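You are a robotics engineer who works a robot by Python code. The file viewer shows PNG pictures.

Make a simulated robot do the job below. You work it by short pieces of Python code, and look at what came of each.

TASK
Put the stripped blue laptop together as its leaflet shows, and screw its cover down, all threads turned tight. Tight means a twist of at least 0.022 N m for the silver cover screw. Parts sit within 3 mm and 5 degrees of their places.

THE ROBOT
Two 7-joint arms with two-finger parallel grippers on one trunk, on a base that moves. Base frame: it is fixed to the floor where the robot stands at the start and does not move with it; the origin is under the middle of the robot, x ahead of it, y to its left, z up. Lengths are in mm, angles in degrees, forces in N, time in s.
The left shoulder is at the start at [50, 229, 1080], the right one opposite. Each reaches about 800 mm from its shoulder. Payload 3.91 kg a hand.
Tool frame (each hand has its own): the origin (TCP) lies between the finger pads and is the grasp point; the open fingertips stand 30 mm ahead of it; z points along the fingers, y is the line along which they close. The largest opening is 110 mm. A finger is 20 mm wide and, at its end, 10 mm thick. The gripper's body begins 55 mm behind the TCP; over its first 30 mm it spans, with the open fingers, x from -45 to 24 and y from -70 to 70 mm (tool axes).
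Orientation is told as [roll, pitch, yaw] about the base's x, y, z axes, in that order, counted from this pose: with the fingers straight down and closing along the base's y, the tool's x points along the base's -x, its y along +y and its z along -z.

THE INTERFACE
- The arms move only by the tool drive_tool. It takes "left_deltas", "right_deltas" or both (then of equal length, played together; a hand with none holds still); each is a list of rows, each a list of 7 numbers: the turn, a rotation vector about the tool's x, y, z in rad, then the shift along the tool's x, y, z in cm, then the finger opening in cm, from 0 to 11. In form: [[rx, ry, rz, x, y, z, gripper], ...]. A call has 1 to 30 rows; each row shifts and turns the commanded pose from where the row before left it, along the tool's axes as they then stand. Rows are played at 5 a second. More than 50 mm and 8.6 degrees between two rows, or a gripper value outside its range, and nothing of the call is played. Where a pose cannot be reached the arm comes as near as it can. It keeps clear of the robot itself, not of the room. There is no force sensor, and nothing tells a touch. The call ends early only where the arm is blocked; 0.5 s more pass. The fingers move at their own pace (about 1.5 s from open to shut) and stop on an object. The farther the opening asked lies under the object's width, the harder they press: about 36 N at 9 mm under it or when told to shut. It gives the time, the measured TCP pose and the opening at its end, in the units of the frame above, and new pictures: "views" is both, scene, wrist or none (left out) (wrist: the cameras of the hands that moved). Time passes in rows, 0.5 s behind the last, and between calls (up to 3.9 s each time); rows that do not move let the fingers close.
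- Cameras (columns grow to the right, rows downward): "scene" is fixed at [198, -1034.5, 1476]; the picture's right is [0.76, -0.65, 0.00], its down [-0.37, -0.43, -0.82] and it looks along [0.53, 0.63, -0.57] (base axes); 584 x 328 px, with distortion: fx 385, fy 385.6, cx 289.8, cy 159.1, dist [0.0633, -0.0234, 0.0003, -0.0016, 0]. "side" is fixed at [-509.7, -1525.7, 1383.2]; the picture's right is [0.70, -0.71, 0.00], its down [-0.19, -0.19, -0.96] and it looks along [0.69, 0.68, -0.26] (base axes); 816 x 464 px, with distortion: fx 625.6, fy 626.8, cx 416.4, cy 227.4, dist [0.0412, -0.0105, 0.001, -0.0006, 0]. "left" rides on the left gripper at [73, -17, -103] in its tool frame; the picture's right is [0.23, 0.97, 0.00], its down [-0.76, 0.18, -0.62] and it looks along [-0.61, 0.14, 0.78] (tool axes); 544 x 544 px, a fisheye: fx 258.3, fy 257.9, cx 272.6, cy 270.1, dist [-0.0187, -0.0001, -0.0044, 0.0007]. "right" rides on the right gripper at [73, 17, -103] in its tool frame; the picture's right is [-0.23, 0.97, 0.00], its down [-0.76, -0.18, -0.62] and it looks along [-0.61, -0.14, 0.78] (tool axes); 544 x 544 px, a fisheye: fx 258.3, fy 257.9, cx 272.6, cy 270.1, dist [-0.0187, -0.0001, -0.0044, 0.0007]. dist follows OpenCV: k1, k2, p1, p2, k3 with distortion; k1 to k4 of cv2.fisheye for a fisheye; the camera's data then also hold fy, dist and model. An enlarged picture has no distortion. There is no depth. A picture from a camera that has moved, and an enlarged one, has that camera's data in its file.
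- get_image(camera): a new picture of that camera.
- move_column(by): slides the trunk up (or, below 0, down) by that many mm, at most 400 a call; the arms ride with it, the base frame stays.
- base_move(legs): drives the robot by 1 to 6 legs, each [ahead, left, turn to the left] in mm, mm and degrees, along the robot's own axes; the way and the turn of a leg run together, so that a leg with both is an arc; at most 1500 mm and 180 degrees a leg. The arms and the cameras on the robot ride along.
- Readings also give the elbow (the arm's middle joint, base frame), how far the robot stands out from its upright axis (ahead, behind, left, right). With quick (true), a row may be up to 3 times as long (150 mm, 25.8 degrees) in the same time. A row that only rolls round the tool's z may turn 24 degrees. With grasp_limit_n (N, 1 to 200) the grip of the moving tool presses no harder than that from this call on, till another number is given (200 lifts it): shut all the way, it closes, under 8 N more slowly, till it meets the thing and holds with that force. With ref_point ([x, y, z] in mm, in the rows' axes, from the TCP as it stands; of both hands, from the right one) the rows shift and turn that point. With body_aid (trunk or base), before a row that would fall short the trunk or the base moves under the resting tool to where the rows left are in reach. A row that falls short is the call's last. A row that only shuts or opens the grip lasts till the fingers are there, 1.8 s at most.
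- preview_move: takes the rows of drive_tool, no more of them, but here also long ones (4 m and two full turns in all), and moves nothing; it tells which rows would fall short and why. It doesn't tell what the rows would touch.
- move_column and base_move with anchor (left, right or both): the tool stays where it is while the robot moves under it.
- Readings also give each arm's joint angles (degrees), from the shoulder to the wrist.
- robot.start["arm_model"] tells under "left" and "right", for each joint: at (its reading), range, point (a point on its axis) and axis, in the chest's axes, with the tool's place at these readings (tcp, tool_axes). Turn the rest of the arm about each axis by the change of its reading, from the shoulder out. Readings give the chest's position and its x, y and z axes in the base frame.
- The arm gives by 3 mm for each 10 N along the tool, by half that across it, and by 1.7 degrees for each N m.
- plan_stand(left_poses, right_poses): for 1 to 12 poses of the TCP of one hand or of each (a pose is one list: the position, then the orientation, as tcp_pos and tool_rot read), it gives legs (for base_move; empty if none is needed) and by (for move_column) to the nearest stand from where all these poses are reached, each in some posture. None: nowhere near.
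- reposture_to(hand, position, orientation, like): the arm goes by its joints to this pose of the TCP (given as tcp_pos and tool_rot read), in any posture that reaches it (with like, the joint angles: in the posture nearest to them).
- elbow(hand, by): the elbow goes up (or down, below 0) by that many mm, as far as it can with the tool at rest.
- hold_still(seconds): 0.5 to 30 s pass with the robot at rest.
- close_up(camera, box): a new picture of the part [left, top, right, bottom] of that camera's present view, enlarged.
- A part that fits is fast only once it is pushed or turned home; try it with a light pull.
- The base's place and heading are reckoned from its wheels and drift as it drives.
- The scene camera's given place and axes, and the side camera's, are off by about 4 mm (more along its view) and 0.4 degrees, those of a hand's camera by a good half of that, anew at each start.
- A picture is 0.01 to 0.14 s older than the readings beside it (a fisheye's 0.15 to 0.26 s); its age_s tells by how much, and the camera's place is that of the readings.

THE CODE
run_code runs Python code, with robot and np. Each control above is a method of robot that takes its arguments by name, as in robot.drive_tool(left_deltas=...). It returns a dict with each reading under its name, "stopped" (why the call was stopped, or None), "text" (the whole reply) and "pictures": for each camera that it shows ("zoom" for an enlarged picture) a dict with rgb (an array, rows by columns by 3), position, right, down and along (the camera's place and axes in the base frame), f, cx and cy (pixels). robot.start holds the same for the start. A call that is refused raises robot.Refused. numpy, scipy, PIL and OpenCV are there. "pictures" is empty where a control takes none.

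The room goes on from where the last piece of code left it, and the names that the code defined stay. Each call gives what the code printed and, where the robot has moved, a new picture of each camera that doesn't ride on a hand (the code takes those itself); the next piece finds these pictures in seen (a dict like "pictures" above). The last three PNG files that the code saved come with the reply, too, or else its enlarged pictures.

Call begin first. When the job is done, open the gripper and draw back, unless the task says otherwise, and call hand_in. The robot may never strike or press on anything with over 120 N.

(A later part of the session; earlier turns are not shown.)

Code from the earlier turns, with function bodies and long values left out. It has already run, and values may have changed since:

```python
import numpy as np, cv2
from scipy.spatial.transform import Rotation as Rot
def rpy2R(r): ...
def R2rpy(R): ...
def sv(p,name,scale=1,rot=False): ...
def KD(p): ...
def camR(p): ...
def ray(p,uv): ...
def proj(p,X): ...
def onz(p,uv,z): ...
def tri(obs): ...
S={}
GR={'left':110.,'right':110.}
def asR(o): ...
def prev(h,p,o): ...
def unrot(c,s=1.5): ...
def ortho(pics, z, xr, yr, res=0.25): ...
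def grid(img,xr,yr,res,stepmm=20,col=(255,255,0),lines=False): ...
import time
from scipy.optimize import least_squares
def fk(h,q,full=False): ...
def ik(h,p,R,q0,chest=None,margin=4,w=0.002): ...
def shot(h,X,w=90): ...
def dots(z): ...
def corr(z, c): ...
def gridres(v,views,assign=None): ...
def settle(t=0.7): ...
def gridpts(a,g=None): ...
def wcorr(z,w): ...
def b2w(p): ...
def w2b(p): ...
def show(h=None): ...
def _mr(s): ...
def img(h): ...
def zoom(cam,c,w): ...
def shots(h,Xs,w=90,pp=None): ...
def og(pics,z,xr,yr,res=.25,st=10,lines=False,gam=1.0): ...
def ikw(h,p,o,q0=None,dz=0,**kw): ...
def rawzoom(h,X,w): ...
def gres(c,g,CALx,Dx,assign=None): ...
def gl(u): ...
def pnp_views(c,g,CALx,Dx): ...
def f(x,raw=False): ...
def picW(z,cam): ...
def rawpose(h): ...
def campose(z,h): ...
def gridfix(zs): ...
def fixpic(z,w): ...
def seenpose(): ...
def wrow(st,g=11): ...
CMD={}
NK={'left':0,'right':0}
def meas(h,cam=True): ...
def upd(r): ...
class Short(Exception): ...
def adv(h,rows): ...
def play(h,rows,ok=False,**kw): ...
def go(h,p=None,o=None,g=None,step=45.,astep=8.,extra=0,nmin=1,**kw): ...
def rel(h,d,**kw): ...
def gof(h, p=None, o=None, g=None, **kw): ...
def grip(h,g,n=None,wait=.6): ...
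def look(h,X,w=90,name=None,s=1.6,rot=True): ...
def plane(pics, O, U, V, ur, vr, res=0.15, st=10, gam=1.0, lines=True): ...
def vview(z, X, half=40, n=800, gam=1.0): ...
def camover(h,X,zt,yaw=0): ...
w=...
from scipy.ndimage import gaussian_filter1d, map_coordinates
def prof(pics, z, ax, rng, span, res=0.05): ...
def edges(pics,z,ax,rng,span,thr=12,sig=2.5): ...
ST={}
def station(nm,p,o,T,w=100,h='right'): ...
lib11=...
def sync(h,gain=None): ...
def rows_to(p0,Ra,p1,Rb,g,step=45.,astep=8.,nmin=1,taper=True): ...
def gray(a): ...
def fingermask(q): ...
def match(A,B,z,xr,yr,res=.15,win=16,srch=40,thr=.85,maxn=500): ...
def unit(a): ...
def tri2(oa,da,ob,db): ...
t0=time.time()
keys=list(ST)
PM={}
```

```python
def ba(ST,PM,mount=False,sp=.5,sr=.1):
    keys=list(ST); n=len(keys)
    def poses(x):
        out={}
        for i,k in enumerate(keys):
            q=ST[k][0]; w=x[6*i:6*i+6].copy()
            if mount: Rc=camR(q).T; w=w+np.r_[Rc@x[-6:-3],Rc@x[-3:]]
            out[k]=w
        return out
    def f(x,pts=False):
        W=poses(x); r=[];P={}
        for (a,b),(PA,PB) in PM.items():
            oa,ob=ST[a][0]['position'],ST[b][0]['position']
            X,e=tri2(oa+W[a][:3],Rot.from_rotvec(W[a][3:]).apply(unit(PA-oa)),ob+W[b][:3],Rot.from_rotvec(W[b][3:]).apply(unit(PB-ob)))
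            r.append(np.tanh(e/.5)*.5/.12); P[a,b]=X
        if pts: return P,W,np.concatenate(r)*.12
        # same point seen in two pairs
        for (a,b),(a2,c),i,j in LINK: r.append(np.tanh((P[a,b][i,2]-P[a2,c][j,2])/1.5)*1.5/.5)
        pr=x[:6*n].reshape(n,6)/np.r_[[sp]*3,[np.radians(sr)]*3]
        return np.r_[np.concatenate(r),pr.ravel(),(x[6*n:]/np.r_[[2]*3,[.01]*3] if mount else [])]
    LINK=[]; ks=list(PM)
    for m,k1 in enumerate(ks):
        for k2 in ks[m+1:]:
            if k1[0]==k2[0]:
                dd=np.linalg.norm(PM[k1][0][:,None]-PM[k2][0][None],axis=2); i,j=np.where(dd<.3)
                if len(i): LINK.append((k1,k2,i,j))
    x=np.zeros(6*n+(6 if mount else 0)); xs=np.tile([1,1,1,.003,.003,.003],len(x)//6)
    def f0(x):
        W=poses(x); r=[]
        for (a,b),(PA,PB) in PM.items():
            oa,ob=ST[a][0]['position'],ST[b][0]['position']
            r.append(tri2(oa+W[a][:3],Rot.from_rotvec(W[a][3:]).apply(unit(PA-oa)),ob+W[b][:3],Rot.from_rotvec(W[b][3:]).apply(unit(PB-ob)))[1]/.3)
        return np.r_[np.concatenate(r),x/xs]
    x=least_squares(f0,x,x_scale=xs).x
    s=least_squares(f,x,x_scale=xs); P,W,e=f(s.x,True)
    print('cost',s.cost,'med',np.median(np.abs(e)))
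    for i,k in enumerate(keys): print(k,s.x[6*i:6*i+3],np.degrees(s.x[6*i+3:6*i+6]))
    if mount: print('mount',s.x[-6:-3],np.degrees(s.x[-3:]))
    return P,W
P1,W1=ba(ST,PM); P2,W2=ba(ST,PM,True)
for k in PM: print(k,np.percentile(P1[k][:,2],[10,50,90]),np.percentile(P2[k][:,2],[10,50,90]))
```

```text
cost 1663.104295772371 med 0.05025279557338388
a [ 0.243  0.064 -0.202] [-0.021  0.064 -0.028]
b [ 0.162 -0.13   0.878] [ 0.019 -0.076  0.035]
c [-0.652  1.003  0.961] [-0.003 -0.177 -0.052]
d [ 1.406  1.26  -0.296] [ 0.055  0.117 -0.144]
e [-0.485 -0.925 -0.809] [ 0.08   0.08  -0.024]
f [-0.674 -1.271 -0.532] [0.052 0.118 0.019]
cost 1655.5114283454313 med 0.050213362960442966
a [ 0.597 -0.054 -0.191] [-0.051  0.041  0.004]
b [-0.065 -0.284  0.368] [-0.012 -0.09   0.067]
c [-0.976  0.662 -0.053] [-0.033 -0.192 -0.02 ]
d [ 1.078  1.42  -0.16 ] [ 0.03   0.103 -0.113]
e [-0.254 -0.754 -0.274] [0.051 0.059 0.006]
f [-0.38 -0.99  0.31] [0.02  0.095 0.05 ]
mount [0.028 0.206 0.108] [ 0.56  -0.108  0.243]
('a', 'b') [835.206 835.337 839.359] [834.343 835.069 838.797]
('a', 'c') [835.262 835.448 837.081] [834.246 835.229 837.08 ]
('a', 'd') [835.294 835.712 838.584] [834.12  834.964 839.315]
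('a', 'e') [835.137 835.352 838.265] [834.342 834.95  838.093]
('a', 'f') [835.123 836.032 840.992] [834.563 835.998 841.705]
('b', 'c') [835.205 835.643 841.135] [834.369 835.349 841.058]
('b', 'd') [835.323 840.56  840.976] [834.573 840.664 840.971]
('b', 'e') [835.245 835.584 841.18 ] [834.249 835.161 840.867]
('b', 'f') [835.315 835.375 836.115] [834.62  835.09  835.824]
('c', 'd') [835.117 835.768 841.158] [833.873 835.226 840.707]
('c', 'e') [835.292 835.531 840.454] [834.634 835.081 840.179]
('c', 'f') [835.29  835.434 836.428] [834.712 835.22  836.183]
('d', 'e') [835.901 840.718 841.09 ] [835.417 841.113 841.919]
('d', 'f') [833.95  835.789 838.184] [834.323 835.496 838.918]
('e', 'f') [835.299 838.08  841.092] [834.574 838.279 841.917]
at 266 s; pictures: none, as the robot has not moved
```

```python
SF={k:[fixpic(q,W1[k]) for q in ST[k]] for k in ST}
ALLP=np.vstack(list(P1.values()))
def zs_in(xr,yr):
    k=(ALLP[:,0]>xr[0])&(ALLP[:,0]<xr[1])&(ALLP[:,1]>yr[0])&(ALLP[:,1]<yr[1]); return np.round(np.sort(ALLP[k,2])[::max(1,k.sum()//14)],1)
for nm,xr,yr in [('mb',(20,130),(-360,-190)),('ports',(55,115),(-380,-362)),('io',(20,125),(-430,-395)),('fan',(20,95),(-525,-455)),('ssd',(-28,0),(-272,-185)),('ram',(-130,-48),(-260,-185)),('wifi',(-135,-95),(-305,-275)),('rib',(-20,5),(-410,-290)),('cab',(-38,5),(-485,-460)),('hdd',(-120,-42),(-450,-348)),('bat',(-130,-52),(-625,-475)),('spk',(135,170),(-410,-255)),('hp',(70,145),(-635,-490)),('screw',(-15,5),(-610,-500))]: print(nm,zs_in(xr,yr))
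sv(og(SF['a'],835.3,(15,135),(-385,-185),.14,5),'a.png')
sv(og(SF['b'],835.3,(15,135),(-440,-345),.12,5),'b.png')
sv(np.hstack([og(SF[k],842,(15,100),(-530,-445),.14,5,gam=.7) for k in 'cd']),'c.png')
```

```text
mb [833.4 835.2 835.3 835.3 835.3 835.3 835.4 835.4 835.4 835.5 835.7 835.8 836.  836.4 837.2]
ports [835.  835.4 839.1 840.6 840.8 840.8 841.  841.  841.2 841.3 841.3 841.3 841.4 841.5 841.6]
io [830.8 835.1 835.2 835.3 835.3 835.3 835.3 835.4 835.4 835.5 835.7 836.  837.2 840.6 841.1]
fan [838.3 840.1 840.5 841.5 841.6 841.7 841.7 841.7 841.7 841.7 841.8 841.8 841.8 841.9 841.9 841.9 841.9 842.1 842.1 842.1 842.1 842.2 842.5 842.8 843.1]
ssd [834.9 834.9 835.  835.8 836.7 836.7 836.7 836.7 836.8 836.8 836.8 836.8 836.8 836.8 836.8 836.8 836.8 836.8 836.8]
ram [835.  835.2 835.3 835.3 835.3 835.4 835.5 835.6 835.6 835.8 836.7 836.8 836.9 836.9]
wifi [825.5 825.7 825.8 838.5 841.3 841.4 841.4]
rib [833.7 837.5 837.7 837.9 838.  838.  838.1 838.2 838.2 838.2 838.3 838.3 838.4 838.4 838.4 838.5 838.5 838.5 838.8]
cab [825.8 838.4 839.5 839.8 840.  840.1 840.2 840.3 840.4 840.6 840.8 841.1 841.1 841.3 841.4]
hdd [826.2 840.  840.9 840.9 841.  841.  841.  841.  841.1 841.1 841.1 841.1 841.1 841.1 841.1]
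bat [840.1 840.5 840.5 840.6 840.6 840.6 840.6 840.6 840.6 840.7 840.7 840.7 840.7 840.8]
spk [832.3 833.2 834.9 834.9 835.1 841.  842.7 842.7 842.9 842.9 842.9 842.9 842.9 842.9 842.9 842.9 842.9 842.9 843.  843.  843. ]
hp [824.7 834.  835.  835.1 835.2 835.5 835.6 835.6 835.7 835.7 835.8 835.8 836.  836.9 837.4 838.1 842.2]
screw [832.6 835.6 837.6 838.3 838.4 838.5 839.3 839.4 839.4 841.5 841.7 841.7]
at 266 s; pictures: a.png, b.png, c.png
```

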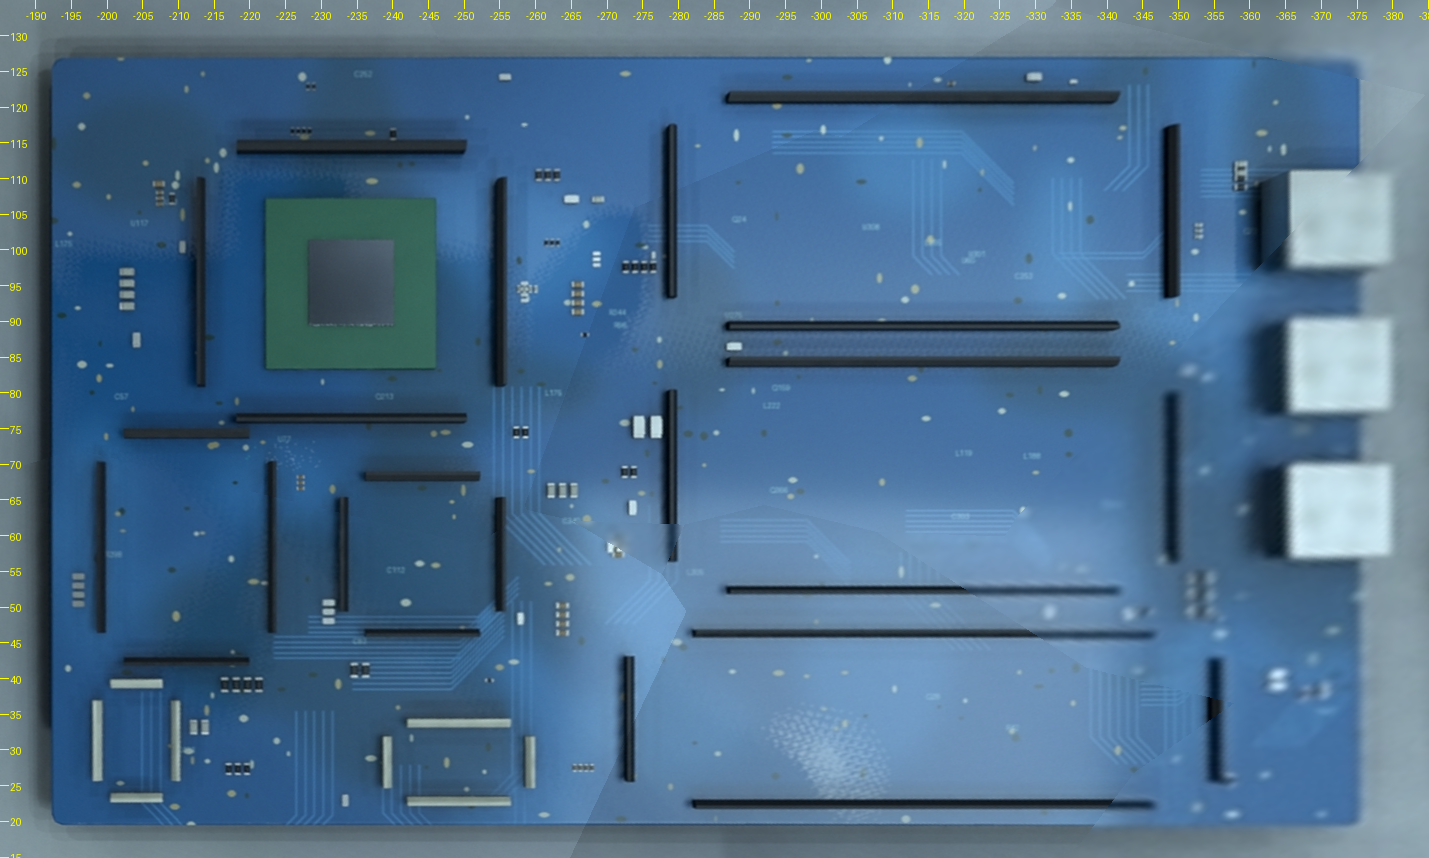

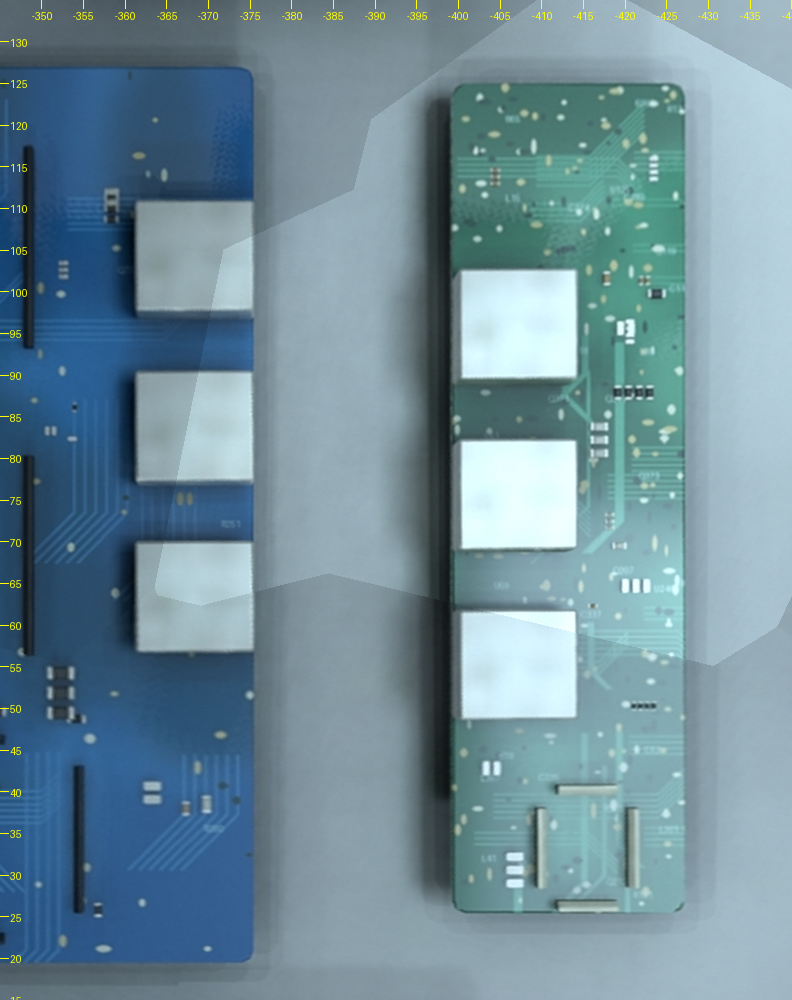

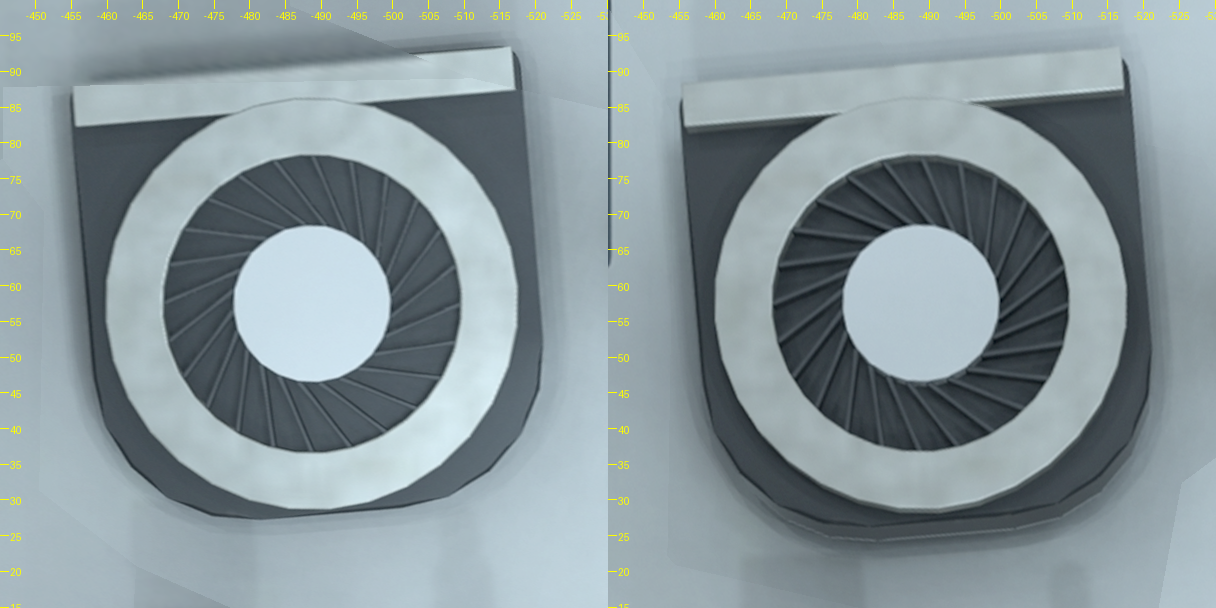

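```python
def toolpic(q):
    p,R=q['tcp']; t=dict(q); t['position']=R.T@(q['position']-p)
    for k in('right','down','along'): t[k]=R.T@q[k]
    return t
gof('right',[40,-100,930],[0,0,0],110)
ims=[]
for g in (110,40,0):
    print(grip('right',g,wait=1))
    pp=img('right'); p,R=pp['tcp']
    zs=[toolpic(zoom('right',proj(pp,p+R@[10,s*(g/2+3),22]),90)) for s in((-1,1) if g>0 else (0,))]
    for s in ((-1,1) if g>0 else (0,)):
        ims.append(plane(zs,[10,0,0],[0,-1,0],[0,0,-1],(-s*g/2-12,-s*g/2+12),(-36,-6),.05,2,.6))
sv(np.vstack([np.hstack(ims[:3]),np.hstack(ims[3:]+[ims[0]*0])]),'a.png')
grip('right',80)
```

```text
109.9
40.0
0.0
at 277 s; pictures: scene, side, a.png
```

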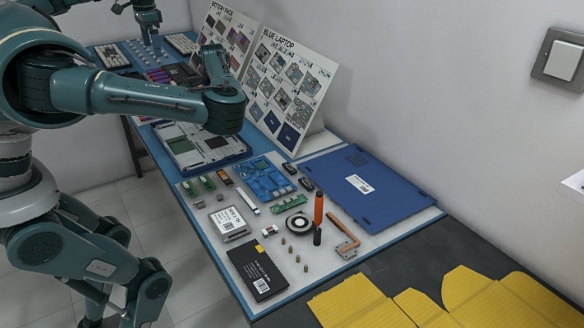

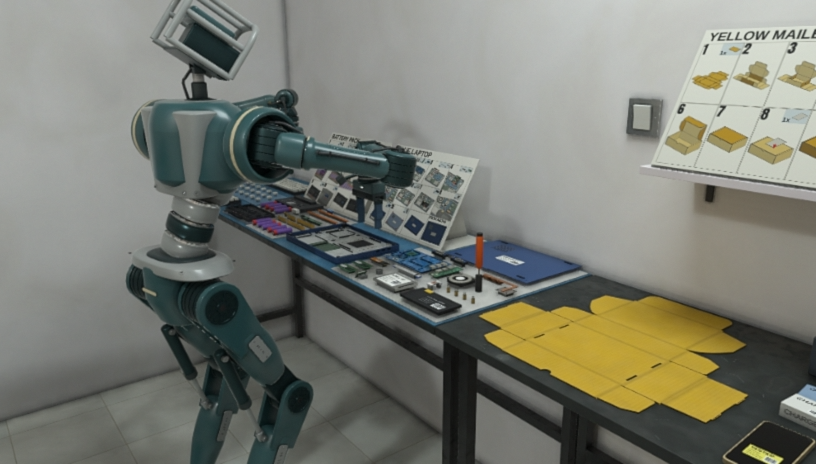

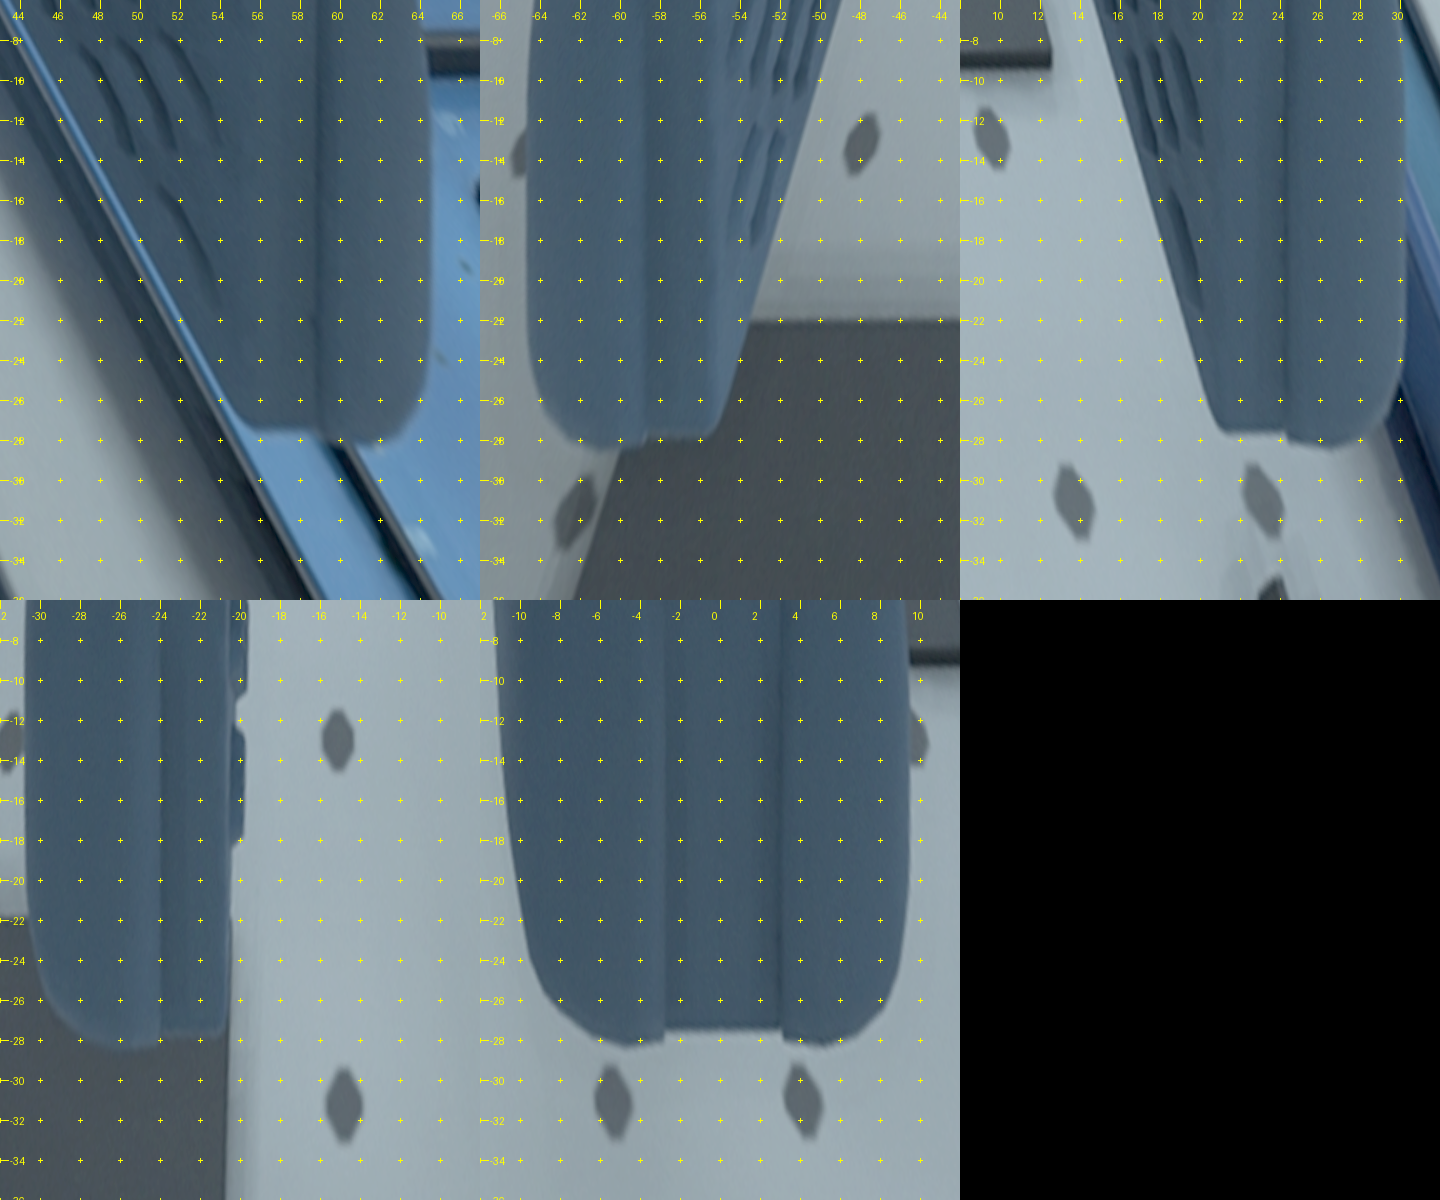

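```python
sv(np.hstack([og(SF[k],864,(35,85),(-575,-525),.1,5,gam=.6) for k in 'cde']),'a.png')
print([SF[k][0]['position'] for k in 'cde'])
def prevw(h,path):
    p0,Ra=CMD[h]; rows=[]
    for p,o in path:
        p=np.array(p,float);Rb=asR(o); rows+=rows_to(p0,Ra,p,Rb,GR[h],step=100,astep=30,taper=False); p0,Ra=p,Rb
    print(robot.preview_move(**{h+'_deltas':rows})['text'])
prevw('right',[([58,-485,1010],[0,0,-85]),([58,-485,867],[0,0,-85]),([58,-400,950],[0,0,-85]),([54,85,900],[0,0,-90]),([54,85,863],[0,0,-90])])
print(ikw('right',[54,85,863],[0,0,-90],q0=[90,20,-100,85,80,-80,160],margin=6))
zs=look('side',[57,-550,930],110,'b',1.2)
zs2=look('scene',[57,-550,900],140,'c',1.5)
```

```text
[array([  64.903, -520.516, 1110.316]), array([ -64.289, -523.496, 1109.759]), array([ -62.584, -372.849, 1109.046])]
every row is in reach
(array([ 69.138,  10.005, -82.495,  73.468,  69.288, -87.611, 165.983]), np.float64(5.854454585924556e-06), array([ 585.611, -255.596, 1072.614]))
at 277 s; pictures: scene, side, a.png, b.png, c.png
```

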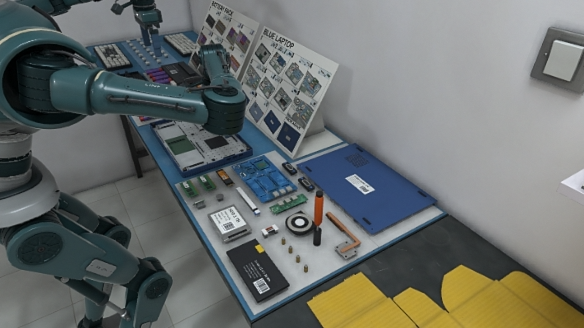

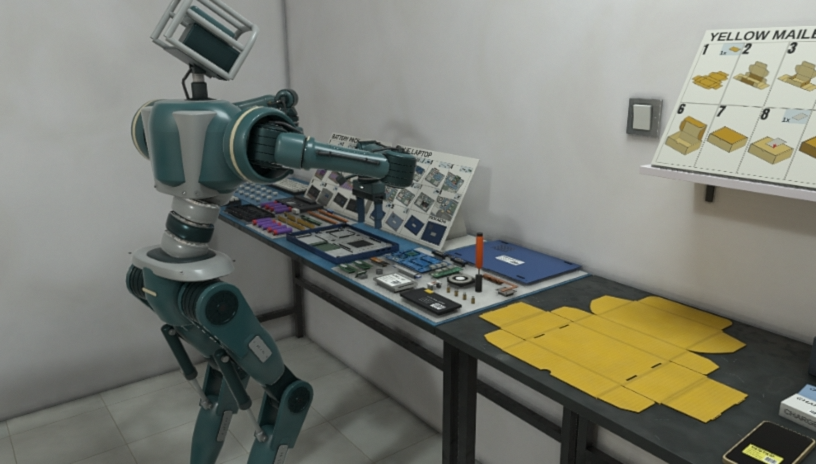

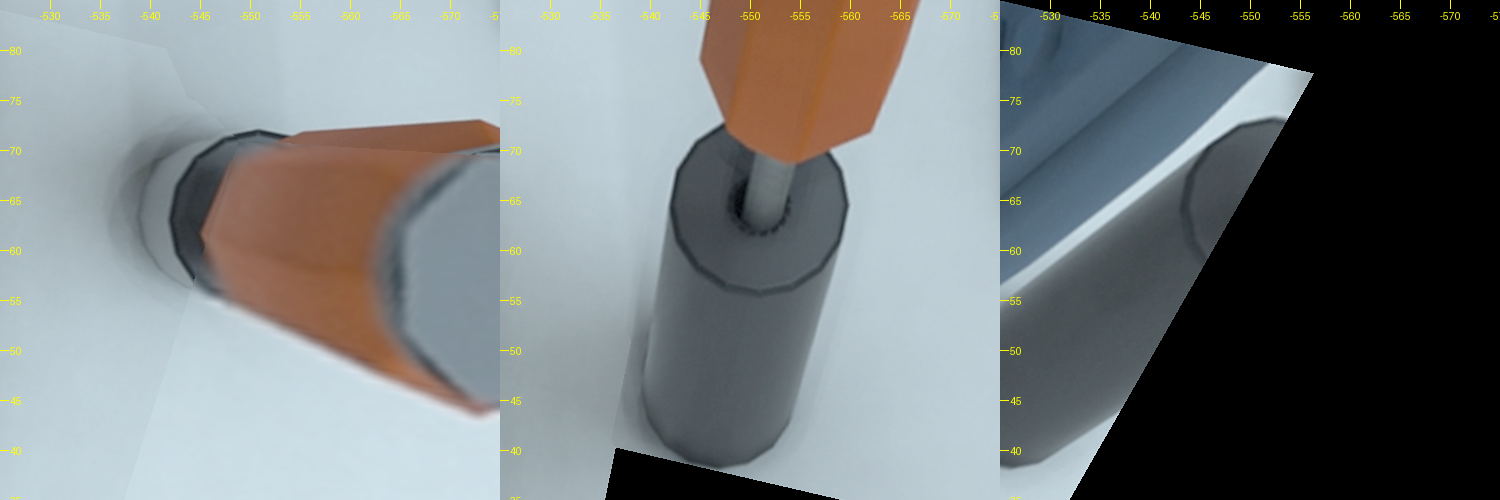

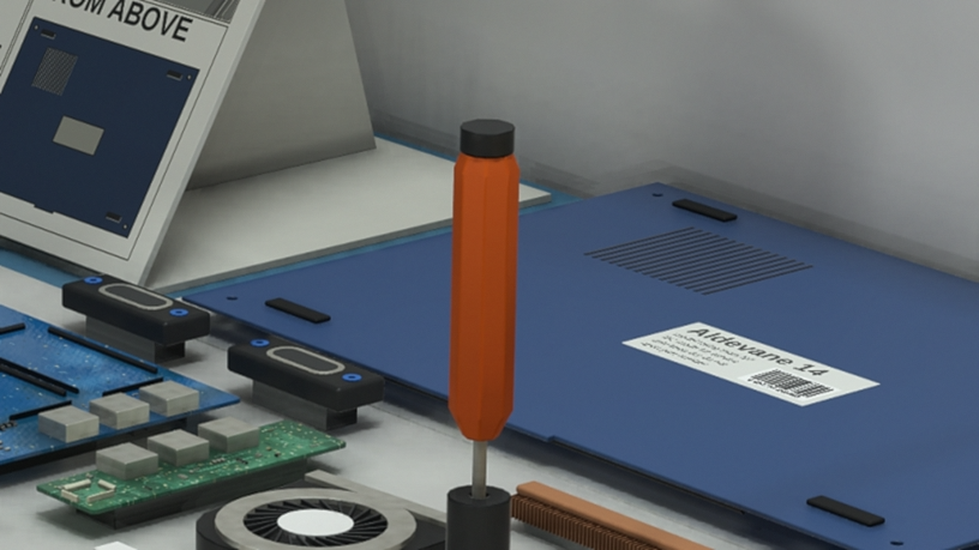

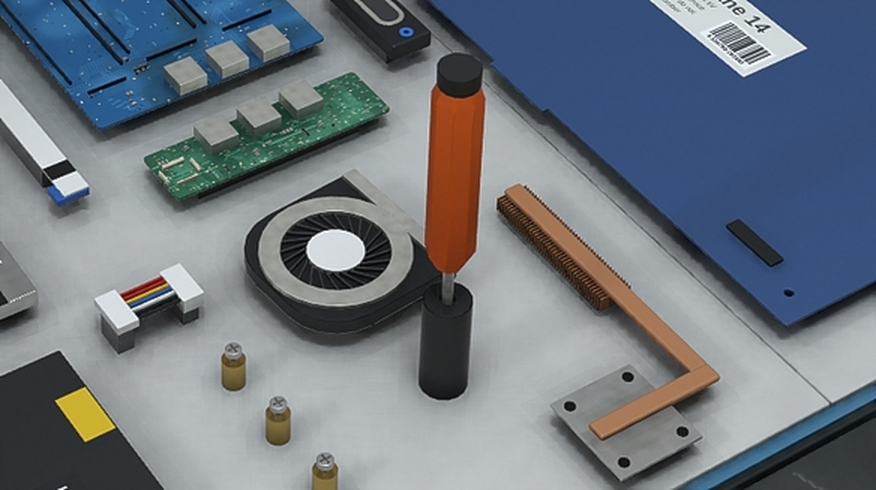

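```python
lib12=r'''
def reg(pics,ref,z,xr,yr,res=.15,win=14,srch=30,thr=.8,sp=1.,sr=.12,verbose=True):
    PA,PB=match(ref,pics,z,xr,yr,res,win,srch,thr,400)
    if len(PA)<4: print('reg: few',len(PA)); return None
    o=pics[0]['position']; d=unit(PB-o)
    def f(w):
        dd=Rot.from_rotvec(w[3:]).apply(d); oo=o+w[:3]; X=oo+dd*((z-oo[2])/dd[:,2])[:,None]
        return (X-PA)[:,:2].ravel()
    w=np.r_[np.median(PA-PB,0),0,0,0]
    s=least_squares(lambda w:np.r_[f(w),w[:3]*.1/sp/2,np.degrees(w[3:])*.1/sr],w,loss='cauchy',f_scale=.12,x_scale=[1,1,1,.005,.005,.005])
    e=np.linalg.norm(f(s.x).reshape(-1,2),axis=1)
    if verbose: print('reg n',len(PA),'inl',(e<.25).sum(),'med %.2f'%np.median(e),s.x[:3],np.degrees(s.x[3:]))
    return s.x
def drawpoly(im,P,xr,yr,res,col,closed=True):
    P=np.array(P,float); uv=np.c_[(yr[1]-P[:,1])/res,(xr[1]-P[:,0])/res]
    cv2.polylines(im,[np.round(uv*16).astype(np.int32)],closed,col,1,cv2.LINE_AA,4)
def rectpts(c,sx,sy,yaw=0):
    a=np.radians(yaw); R=np.array([[np.cos(a),-np.sin(a)],[np.sin(a),np.cos(a)]])
    return np.array([[-1,-1],[1,-1],[1,1],[-1,1]])*[sx/2,sy/2]@R.T+np.array(c[:2])
def fingers(tcp,g):
    p,R=tcp
    return [np.array([p+R@[x,s*y,30] for x,y in((-10,g/2),(10,g/2),(10,g/2+10.5),(-10,g/2+10.5))]) for s in(-1,1)]
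def top(zs,z,c,hx,hy,res=None,polys=(),g=None,gam=.75,st=5,px=1100):
    res=res or max(2*hx,2*hy)/px; xr=(c[0]-hx,c[0]+hx); yr=(c[1]-hy,c[1]+hy)
    a=og(zs,z,xr,yr,res,st,gam=gam)
    for P in polys: drawpoly(a,P,xr,yr,res,(255,60,60))
    if g is not None:
        for P in fingers(zs[0]['tcp'],g): drawpoly(a,P,xr,yr,res,(0,255,0))
    return a
def tip(q): p,R=q['tcp']; return p+R@[0,0,30]
def prt(q): print('tcp',np.round(q['tcp'][0],2),np.round(R2rpy(q['tcp'][1]),2),'tip',np.round(tip(q),2))
'''
open('lib12.py','w').write(lib12); exec(lib12)
go('right',[59,-300,930],[0,0,-85],76)
go('right',[59,-440,890])
gof('right',[59.3,-484,885],step=15); show('right')
zs=shots('right',[[59,-488,842]],140)
w=reg(zs,SF['c'],842,(20,95),(-525,-452)); zs=[fixpic(q,w) for q in zs]; prt(zs[0])
sv(top(zs,842,(59,-488),55,45,g=76,px=900),'a.png')
look('scene',[57,-520,900],160,'c',1.5)
```

```text
right [  59.4 -484.5  884.3] [ -0.1   0.1 -85. ] open 76.3 J [ 57  88 -75  87  90 -72  98] elb z 1166 t 285.7
reg: few 2
Traceback (most recent call last):
  File "code46", line 38, in <module>
    w=reg(zs,SF['c'],842,(20,95),(-525,-452)); zs=[fixpic(q,w) for q in zs]; prt(zs[0])
                                                   ~~~~~~^^^^^
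  File "code24", line 8, in wcorr
    q=dict(z); q['position']=np.array(z['position'])+w[:3]; Rn=Rot.from_rotvec(w[3:6]).as_matrix()@camR(z).T
                                                     ~^^^^
TypeError: 'NoneType' object is not subscriptable
at 286 s; pictures: scene, side, 706_zoom.png
```

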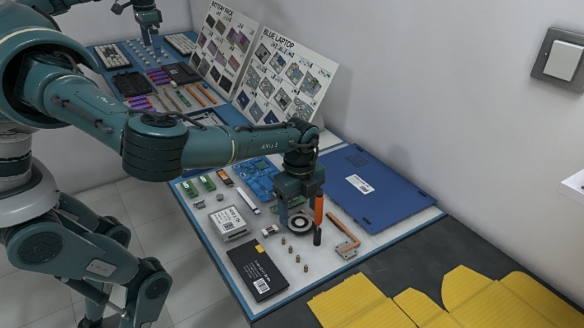

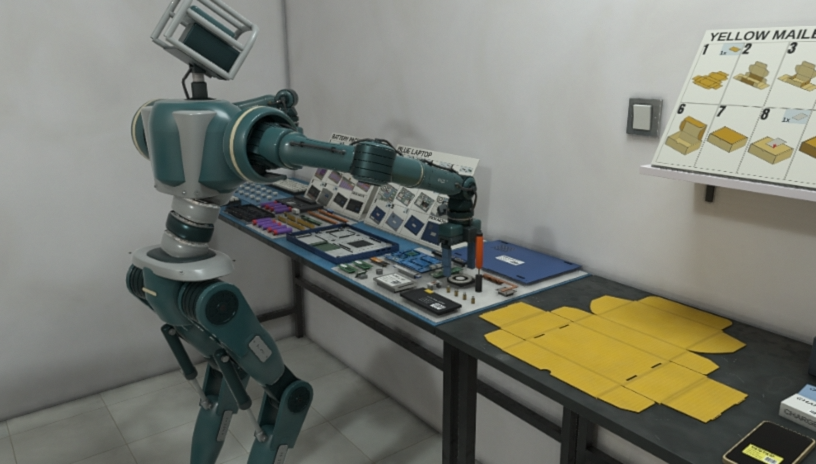

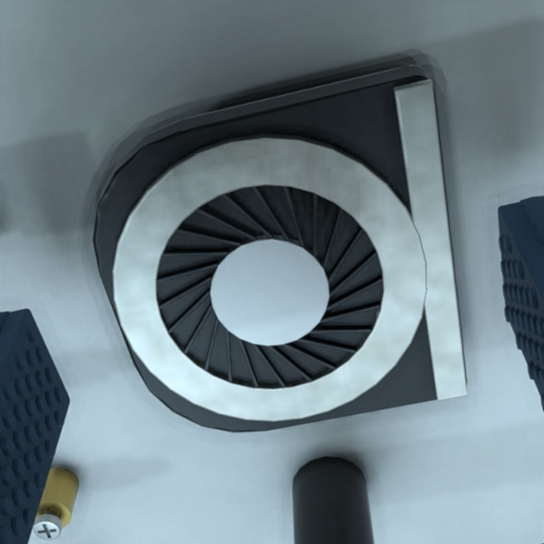

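```python
lib13=r'''
# edge models: rows [x,y,z,nx,ny,pol]; pol=+1: brighter along the normal, -1: darker, 0: any
def mseg(a,b,z,n,pol=0,d=1.):
    a=np.array(a,float);b=np.array(b,float);k=max(3,int(np.linalg.norm(b-a)/d)); t=(np.arange(k)+.5)/k
    return np.c_[a+t[:,None]*(b-a),np.full(k,z),np.tile(n,(k,1)),np.full(k,pol)]
def mrect(c,sx,sy,z,pol=0,sides='fblr',m=1.):
    x0,x1,y0,y1=c[0]-sx/2,c[0]+sx/2,c[1]-sy/2,c[1]+sy/2; o=[]
    if 'b' in sides: o.append(mseg((x1,y0+m),(x1,y1-m),z,(1,0),pol))
    if 'f' in sides: o.append(mseg((x0,y0+m),(x0,y1-m),z,(-1,0),pol))
    if 'l' in sides: o.append(mseg((x0+m,y1),(x1-m,y1),z,(0,1),pol))
    if 'r' in sides: o.append(mseg((x0+m,y0),(x1-m,y0),z,(0,-1),pol))
    return np.vstack(o)
def mcirc(c,r,z,pol=0,k=None):
    k=k or max(16,int(2*np.pi*r)); a=np.arange(k)*2*np.pi/k; n=np.c_[np.cos(a),np.sin(a)]
    return np.c_[np.array(c[:2])+r*n,np.full(k,z),n,np.full(k,pol)]
def T6(x): return np.array(x[:3],float),Rot.from_euler('xyz',x[3:6],degrees=True).as_matrix()
def bestpic(pics,P):
    M=[]
    for q in pics:
        uv=np.atleast_2d(proj(q,P)); H,W=q['rgb'].shape[:2]
        M.append(np.minimum(np.minimum(uv[:,0],W-1-uv[:,0]),np.minimum(uv[:,1],H-1-uv[:,1])))
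    M=np.array(M); return M.argmax(0),M.max(0)
def efit(views,M,x0,free='xyzY',srch=(3,1.2,.6),thr=8,prior=None,verbose=True):
    if isinstance(views[0],dict): views=[views]
    x=np.array(x0,float); idx=['xyzRPY'.index(c) for c in free]; N=np.c_[M[:,3:5],np.zeros(len(M))]; Tn=np.c_[-M[:,4],M[:,3],np.zeros(len(M))]
    pr=np.array(prior if prior is not None else [20,20,5,3,3,10.])
    for sr in srch:
        p,R=T6(x); P=M[:,:3]@R.T+p; Nw=N@R.T; Tw=Tn@R.T; t=np.arange(-sr-.4,sr+.4,.05); obs=[]
        for pics in views:
            bi,mg=bestpic(pics,P)
            for j,q in enumerate(pics):
                k=np.where((bi==j)&(mg>6))[0]
                if not len(k): continue
                c=0
                for s in(-.3,0,.3):
                    Q=(P[k]+s*Tw[k])[:,None]+t[None,:,None]*Nw[k][:,None]
                    uv=proj(q,Q.reshape(-1,3)).reshape(len(k),len(t),2).astype(np.float32)
                    c=c+cv2.remap(q['rgb'].astype(np.float32),uv[...,0],uv[...,1],cv2.INTER_LINEAR,borderMode=cv2.BORDER_REPLICATE)/3
                d=gaussian_filter1d(c,2.5,axis=1,order=1)/.05; g=np.linalg.norm(d,axis=2)/1.732
                pol=M[k,5][:,None]; g=np.where(pol*d.sum(2)>=0,g,0); g[:,:8]=0; g[:,-8:]=0
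                m=g.argmax(1); ok=(g.max(1)>thr)&(m>8)&(m<len(t)-9)
                E=P[k]+t[m][:,None]*Nw[k]; o=q['position']
                obs.append((k[ok],np.tile(o,(ok.sum(),1)),unit(E-o)[ok]))
        K,O,Dd=[np.concatenate([b[i] for b in obs]) for i in range(3)]
        def f(v):
            y=x.copy();y[idx]=v;p,R=T6(y);Pk=M[K,:3]@R.T+p; nz=R[:,2]
            X=O+Dd*(((Pk-O)@nz)/(Dd@nz))[:,None]
            return np.einsum('ij,ij->i',X-Pk,N[K]@R.T)
        s=least_squares(lambda v:np.r_[f(v),(v-np.array(x0,float)[idx])/pr[idx]*.3],x[idx],loss='cauchy',f_scale=max(.12,sr/5)); x[idx]=s.x
    e=f(s.x)
    if verbose: print('fit',np.round(x,2),'n %d/%d inl %d med %.2f'%(len(K),len(M)*len(views),(np.abs(e)<.25).sum(),np.median(np.abs(e))))
    return x
def over(zs,M,x,c=None,hx=None,hy=None,z=None,g=None,px=900,extra=(),gam=.75,st=5):
    p,R=T6(x);P=M[:,:3]@R.T+p; z=np.median(P[:,2]) if z is None else z
    if c is None: c=(P.min(0)+P.max(0))/2
    if hx is None: hx,hy=(P.max(0)-P.min(0))[:2]/2+10
    a=top(zs,z,c,hx,hy,g=g,px=px,gam=gam,st=st); res=max(2*hx,2*hy)/px; o=zs[0]['position']
    for Pk,col in [(P,(255,40,40))]+[(m[:,:3]@T6(y)[1].T+T6(y)[0],(255,255,0)) for m,y in extra]:
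        Q=o+(Pk-o)*((z-o[2])/(Pk[:,2]-o[2]))[:,None]
        for u in Q: cv2.circle(a,(int(round((c[1]+hy-u[1])/res)),int(round((c[0]+hx-u[0])/res))),1,col,-1)
    return a
def inhand(q,x):
    p,R=q['tcp'];pp,Rp=T6(x); return R.T@(pp-p),R.T@Rp
def X6(p,R): return np.r_[p,Rot.from_matrix(R).as_euler('xyz',degrees=True)]
def predict(tcp,ih): p,R=tcp; return X6(p+R@ih[0],R@ih[1])
def tcp_for(ih,x): pp,Rp=T6(x); R=Rp@ih[1].T; return pp-R@ih[0],R
'''
open('lib13.py','w').write(lib13); exec(lib13)
MD={}
MD['fan']=np.vstack([mcirc((0,0),28.7,0,-1),mcirc((0,0),10.9,0,-1),mrect((30,0),5.6,61.6,0,-1,'blr')])
xr_=efit([SF['c'],SF['d'],SF['e'],SF['b']],MD['fan'],[57.6,-488.7,842,0,0,5])
xf=efit(zs,MD['fan'],xr_); prt(zs[0])
sv(over(zs,MD['fan'],xf,g=76,hx=52,hy=42),'a.png')
Rf=T6(xr_)[1]
def objpic(q,x):
    p,R=T6(x); t=dict(q); t['position']=R.T@(q['position']-p)
    for k in('right','down','along'): t[k]=R.T@q[k]
    if 'tcp' in q: t['tcp']=(R.T@(q['tcp'][0]-p),R.T@q['tcp'][1])
    return t
for zz in (zs,SF['c']):
    o_=[objpic(q,xf if zz is zs else xr_) for q in zz]
    print(o_[0]['position'],edges(o_,-1.5,0,(-36,36),(-3,3),20),edges(o_,-1.5,1,(-36,36),(10,16),20))
look('scene',[57,-520,900],160,'c',1.5)
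```

```text
fit [  57.55 -488.68  842.28    0.      0.      4.87] n 1215/1252 inl 994 med 0.08
fit [  58.54 -489.61  839.98    0.      0.      5.98] n 296/313 inl 254 med 0.04
tcp [  58.97 -484.7   883.14] [  0.04   0.11 -84.92] tip [  58.99 -484.64  853.14]
[ 18.881  77.644 148.478] [(-32.55, -20), (-30.9, -21), (-29.65, -273), (-29.15, 345), (-21.2, -377), (-20.6, 64), (-11.05, 333), (10.65, -293), (11.25, 21), (20.75, 288), (28.45, -109), (28.85, 106), (33.45, -250), (33.9, 87)] [(-31.7, -145), (-26.55, 222), (-17.05, -252), (-15.75, -61), (-11.8, -110), (-10.75, 61), (-8.1, -114), (-7.15, 71), (-4.85, -77), (-3.75, 31), (15.45, 187), (25.0, -177), (31.25, -34), (31.8, 69), (33.3, 51), (33.65, -125), (34.1, 21), (34.85, 35), (35.7, 47)]
[  4.619 -32.342 268.033] [(-32.1, -29), (-30.7, -28), (-29.75, -238), (-28.85, 306), (-20.95, -311), (-10.85, 383), (10.8, -343), (20.8, 268), (28.55, -87), (28.95, 87), (31.3, -27), (33.3, -77)] [(-31.85, -88), (-25.45, 217), (-16.25, -206), (-11.1, -20), (-8.0, -25), (-7.55, 46), (-7.1, -43), (16.55, 223), (26.05, -187), (31.3, -48), (31.8, 100), (34.15, 28)]
at 286 s; pictures: a.png, c.png
```

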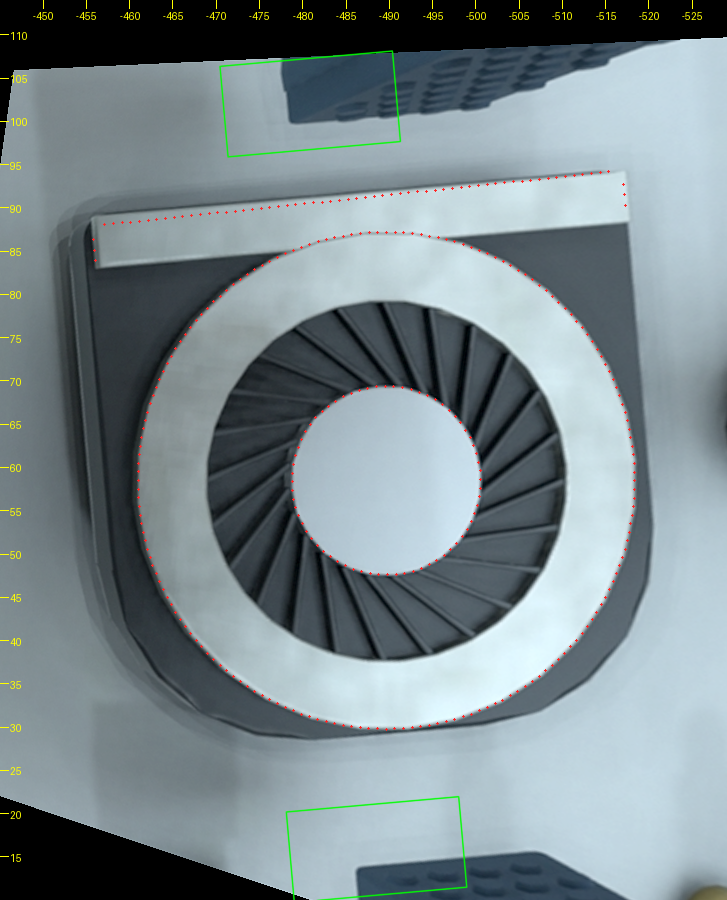

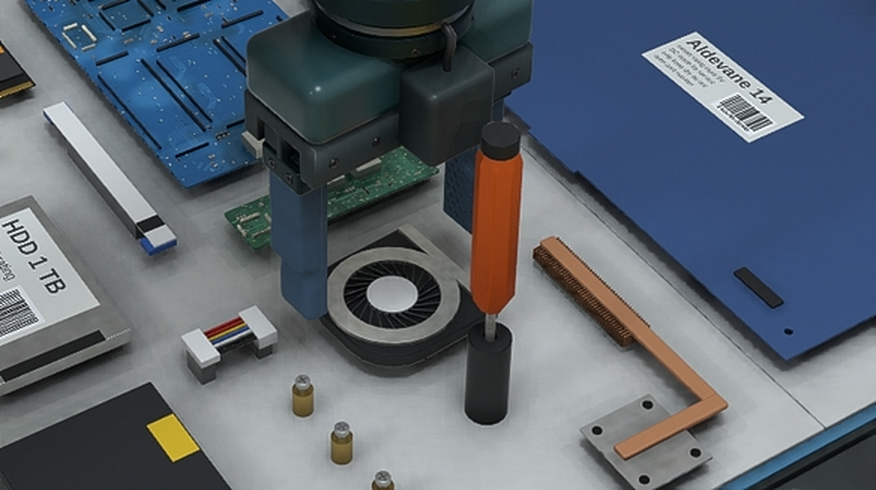

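```python
MD['fan']=np.vstack([mcirc((0,0),28.8,0,-1),mcirc((0,0),10.88,0,-1),mrect((30.55,0),5.7,61.6,0,-1,'blr'),mseg((27.7,14),(27.7,29),0,(-1,0),-1),mseg((27.7,-14),(27.7,-29),0,(-1,0),-1)])
xf=efit(zs,MD['fan'],xf)
def tipin(q,x): p,R=T6(x); return R.T@(tip(q)-p)
def corr_to(h,q,x,want,dz=True,**kw):
    # shift the hand so that its fingertip centre stands at `want` in the part's frame
    p,R=T6(x); d=R@(np.array(want,float)-tipin(q,x))
    if not dz: d[2]=0
    print('shift',np.round(d,2)); rel(h,d,**kw); settle(.6)
print(tipin(zs[0],xf))
corr_to('right',zs[0],xf,[1.8,3,3],step=6)
zs=shots('right',[[59,-488,842]],140); xf=efit(zs,MD['fan'],xf); prt(zs[0]); print(tipin(zs[0],xf),CMD['right'][0])
corr_to('right',zs[0],xf,[1.8,3,-5.2],step=4)
zs=shots('right',[[59,-488,842]],150); xf=efit(zs,MD['fan'],xf); prt(zs[0]); print(tipin(zs[0],xf),CMD['right'][0])
sv(over(zs,MD['fan'],xf,g=76,hx=52,hy=42,px=700),'a.png')
look('side',[57,-490,850],110,'c',1.2)
```

```text
fit [  58.47 -489.9   839.41    0.      0.      4.82] n 343/343 inl 330 med 0.04
[ 0.958  5.202 13.727]
shift [  1.02  -2.12 -10.73]
fit [  58.93 -489.65  841.94    0.      0.      4.71] n 343/343 inl 323 med 0.04
tcp [  60.56 -485.89  875.01] [ -0.01   0.15 -85.  ] tip [  60.55 -485.81  845.01]
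[1.93  3.69  3.069] [  60.324 -486.123  874.273]
shift [-0.07 -0.7  -8.27]
fit [  58.57 -490.42  842.08    0.      0.      4.79] n 343/343 inl 315 med 0.05
tcp [  59.85 -487.63  866.19] [ -0.04   0.1  -84.91] tip [  59.83 -487.58  836.19]
[ 1.488  2.721 -5.887] [  60.251 -486.821  866.004]
at 289 s; pictures: scene, side, a.png, c.png
```

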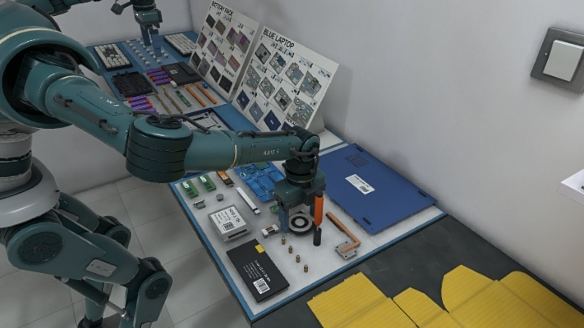

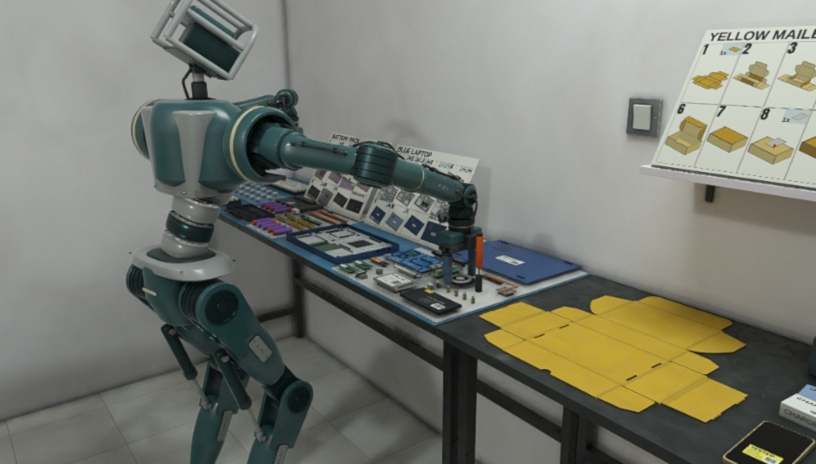

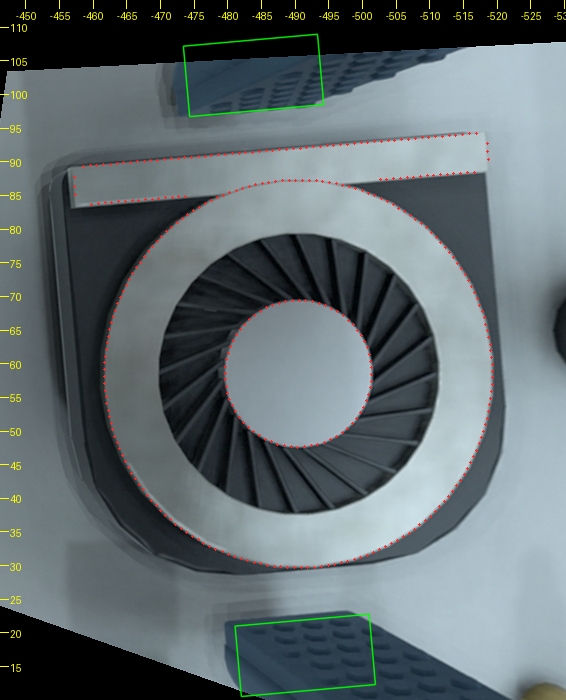

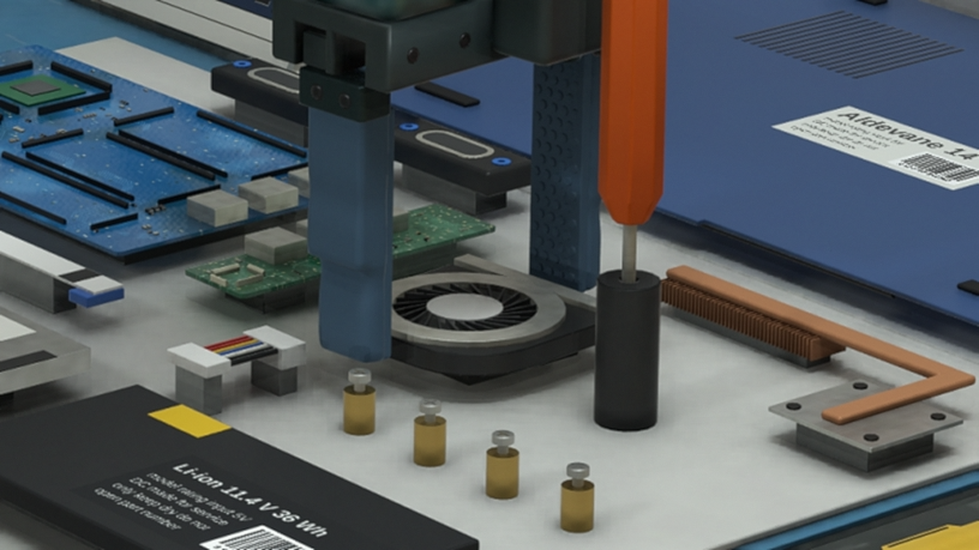

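```python
print(grip('right',50,15,wait=1))
zs=shots('right',[[59,-488,842]],150); xf=efit(zs,MD['fan'],xf,'xyzRPY'); print(tipin(zs[0],xf)); ih=inhand(zs[0],xf)
rel('right',[0,0,15],step=5); rel('right',[0,60,25],step=20); settle(.7)
def held(h,M,ih,w=150,offs=((0,0,0),),free='xyzRPY',srch=(3,1.2,.6)):
    pp=img(h); x=predict(pp['tcp'],ih); p,R=T6(x)
    zs=shots(h,[p+R@np.array(o,float) for o in offs],w,pp); x=efit(zs,M,x,free,srch); 
    ih=inhand(zs[0],x); print('tip in part',np.round(tipin(zs[0],x),2),'open',S[h+'_opening']); return zs,x,ih
zs,xf,ih=held('right',MD['fan'],ih)
sv(over(zs,MD['fan'],xf,hx=52,hy=42,px=700),'a.png')
```

```text
63.2
fit [  57.98 -490.71  841.85   -0.29   -0.11    4.89] n 343/343 inl 317 med 0.05
[ 2.118  2.991 -5.652]
fit [  57.5  -429.85  880.73   -0.41   -0.18    4.87] n 343/343 inl 337 med 0.05
tip in part [ 2.19  3.1  -5.36] open 63.2
at 295 s; pictures: scene, side, a.png
```

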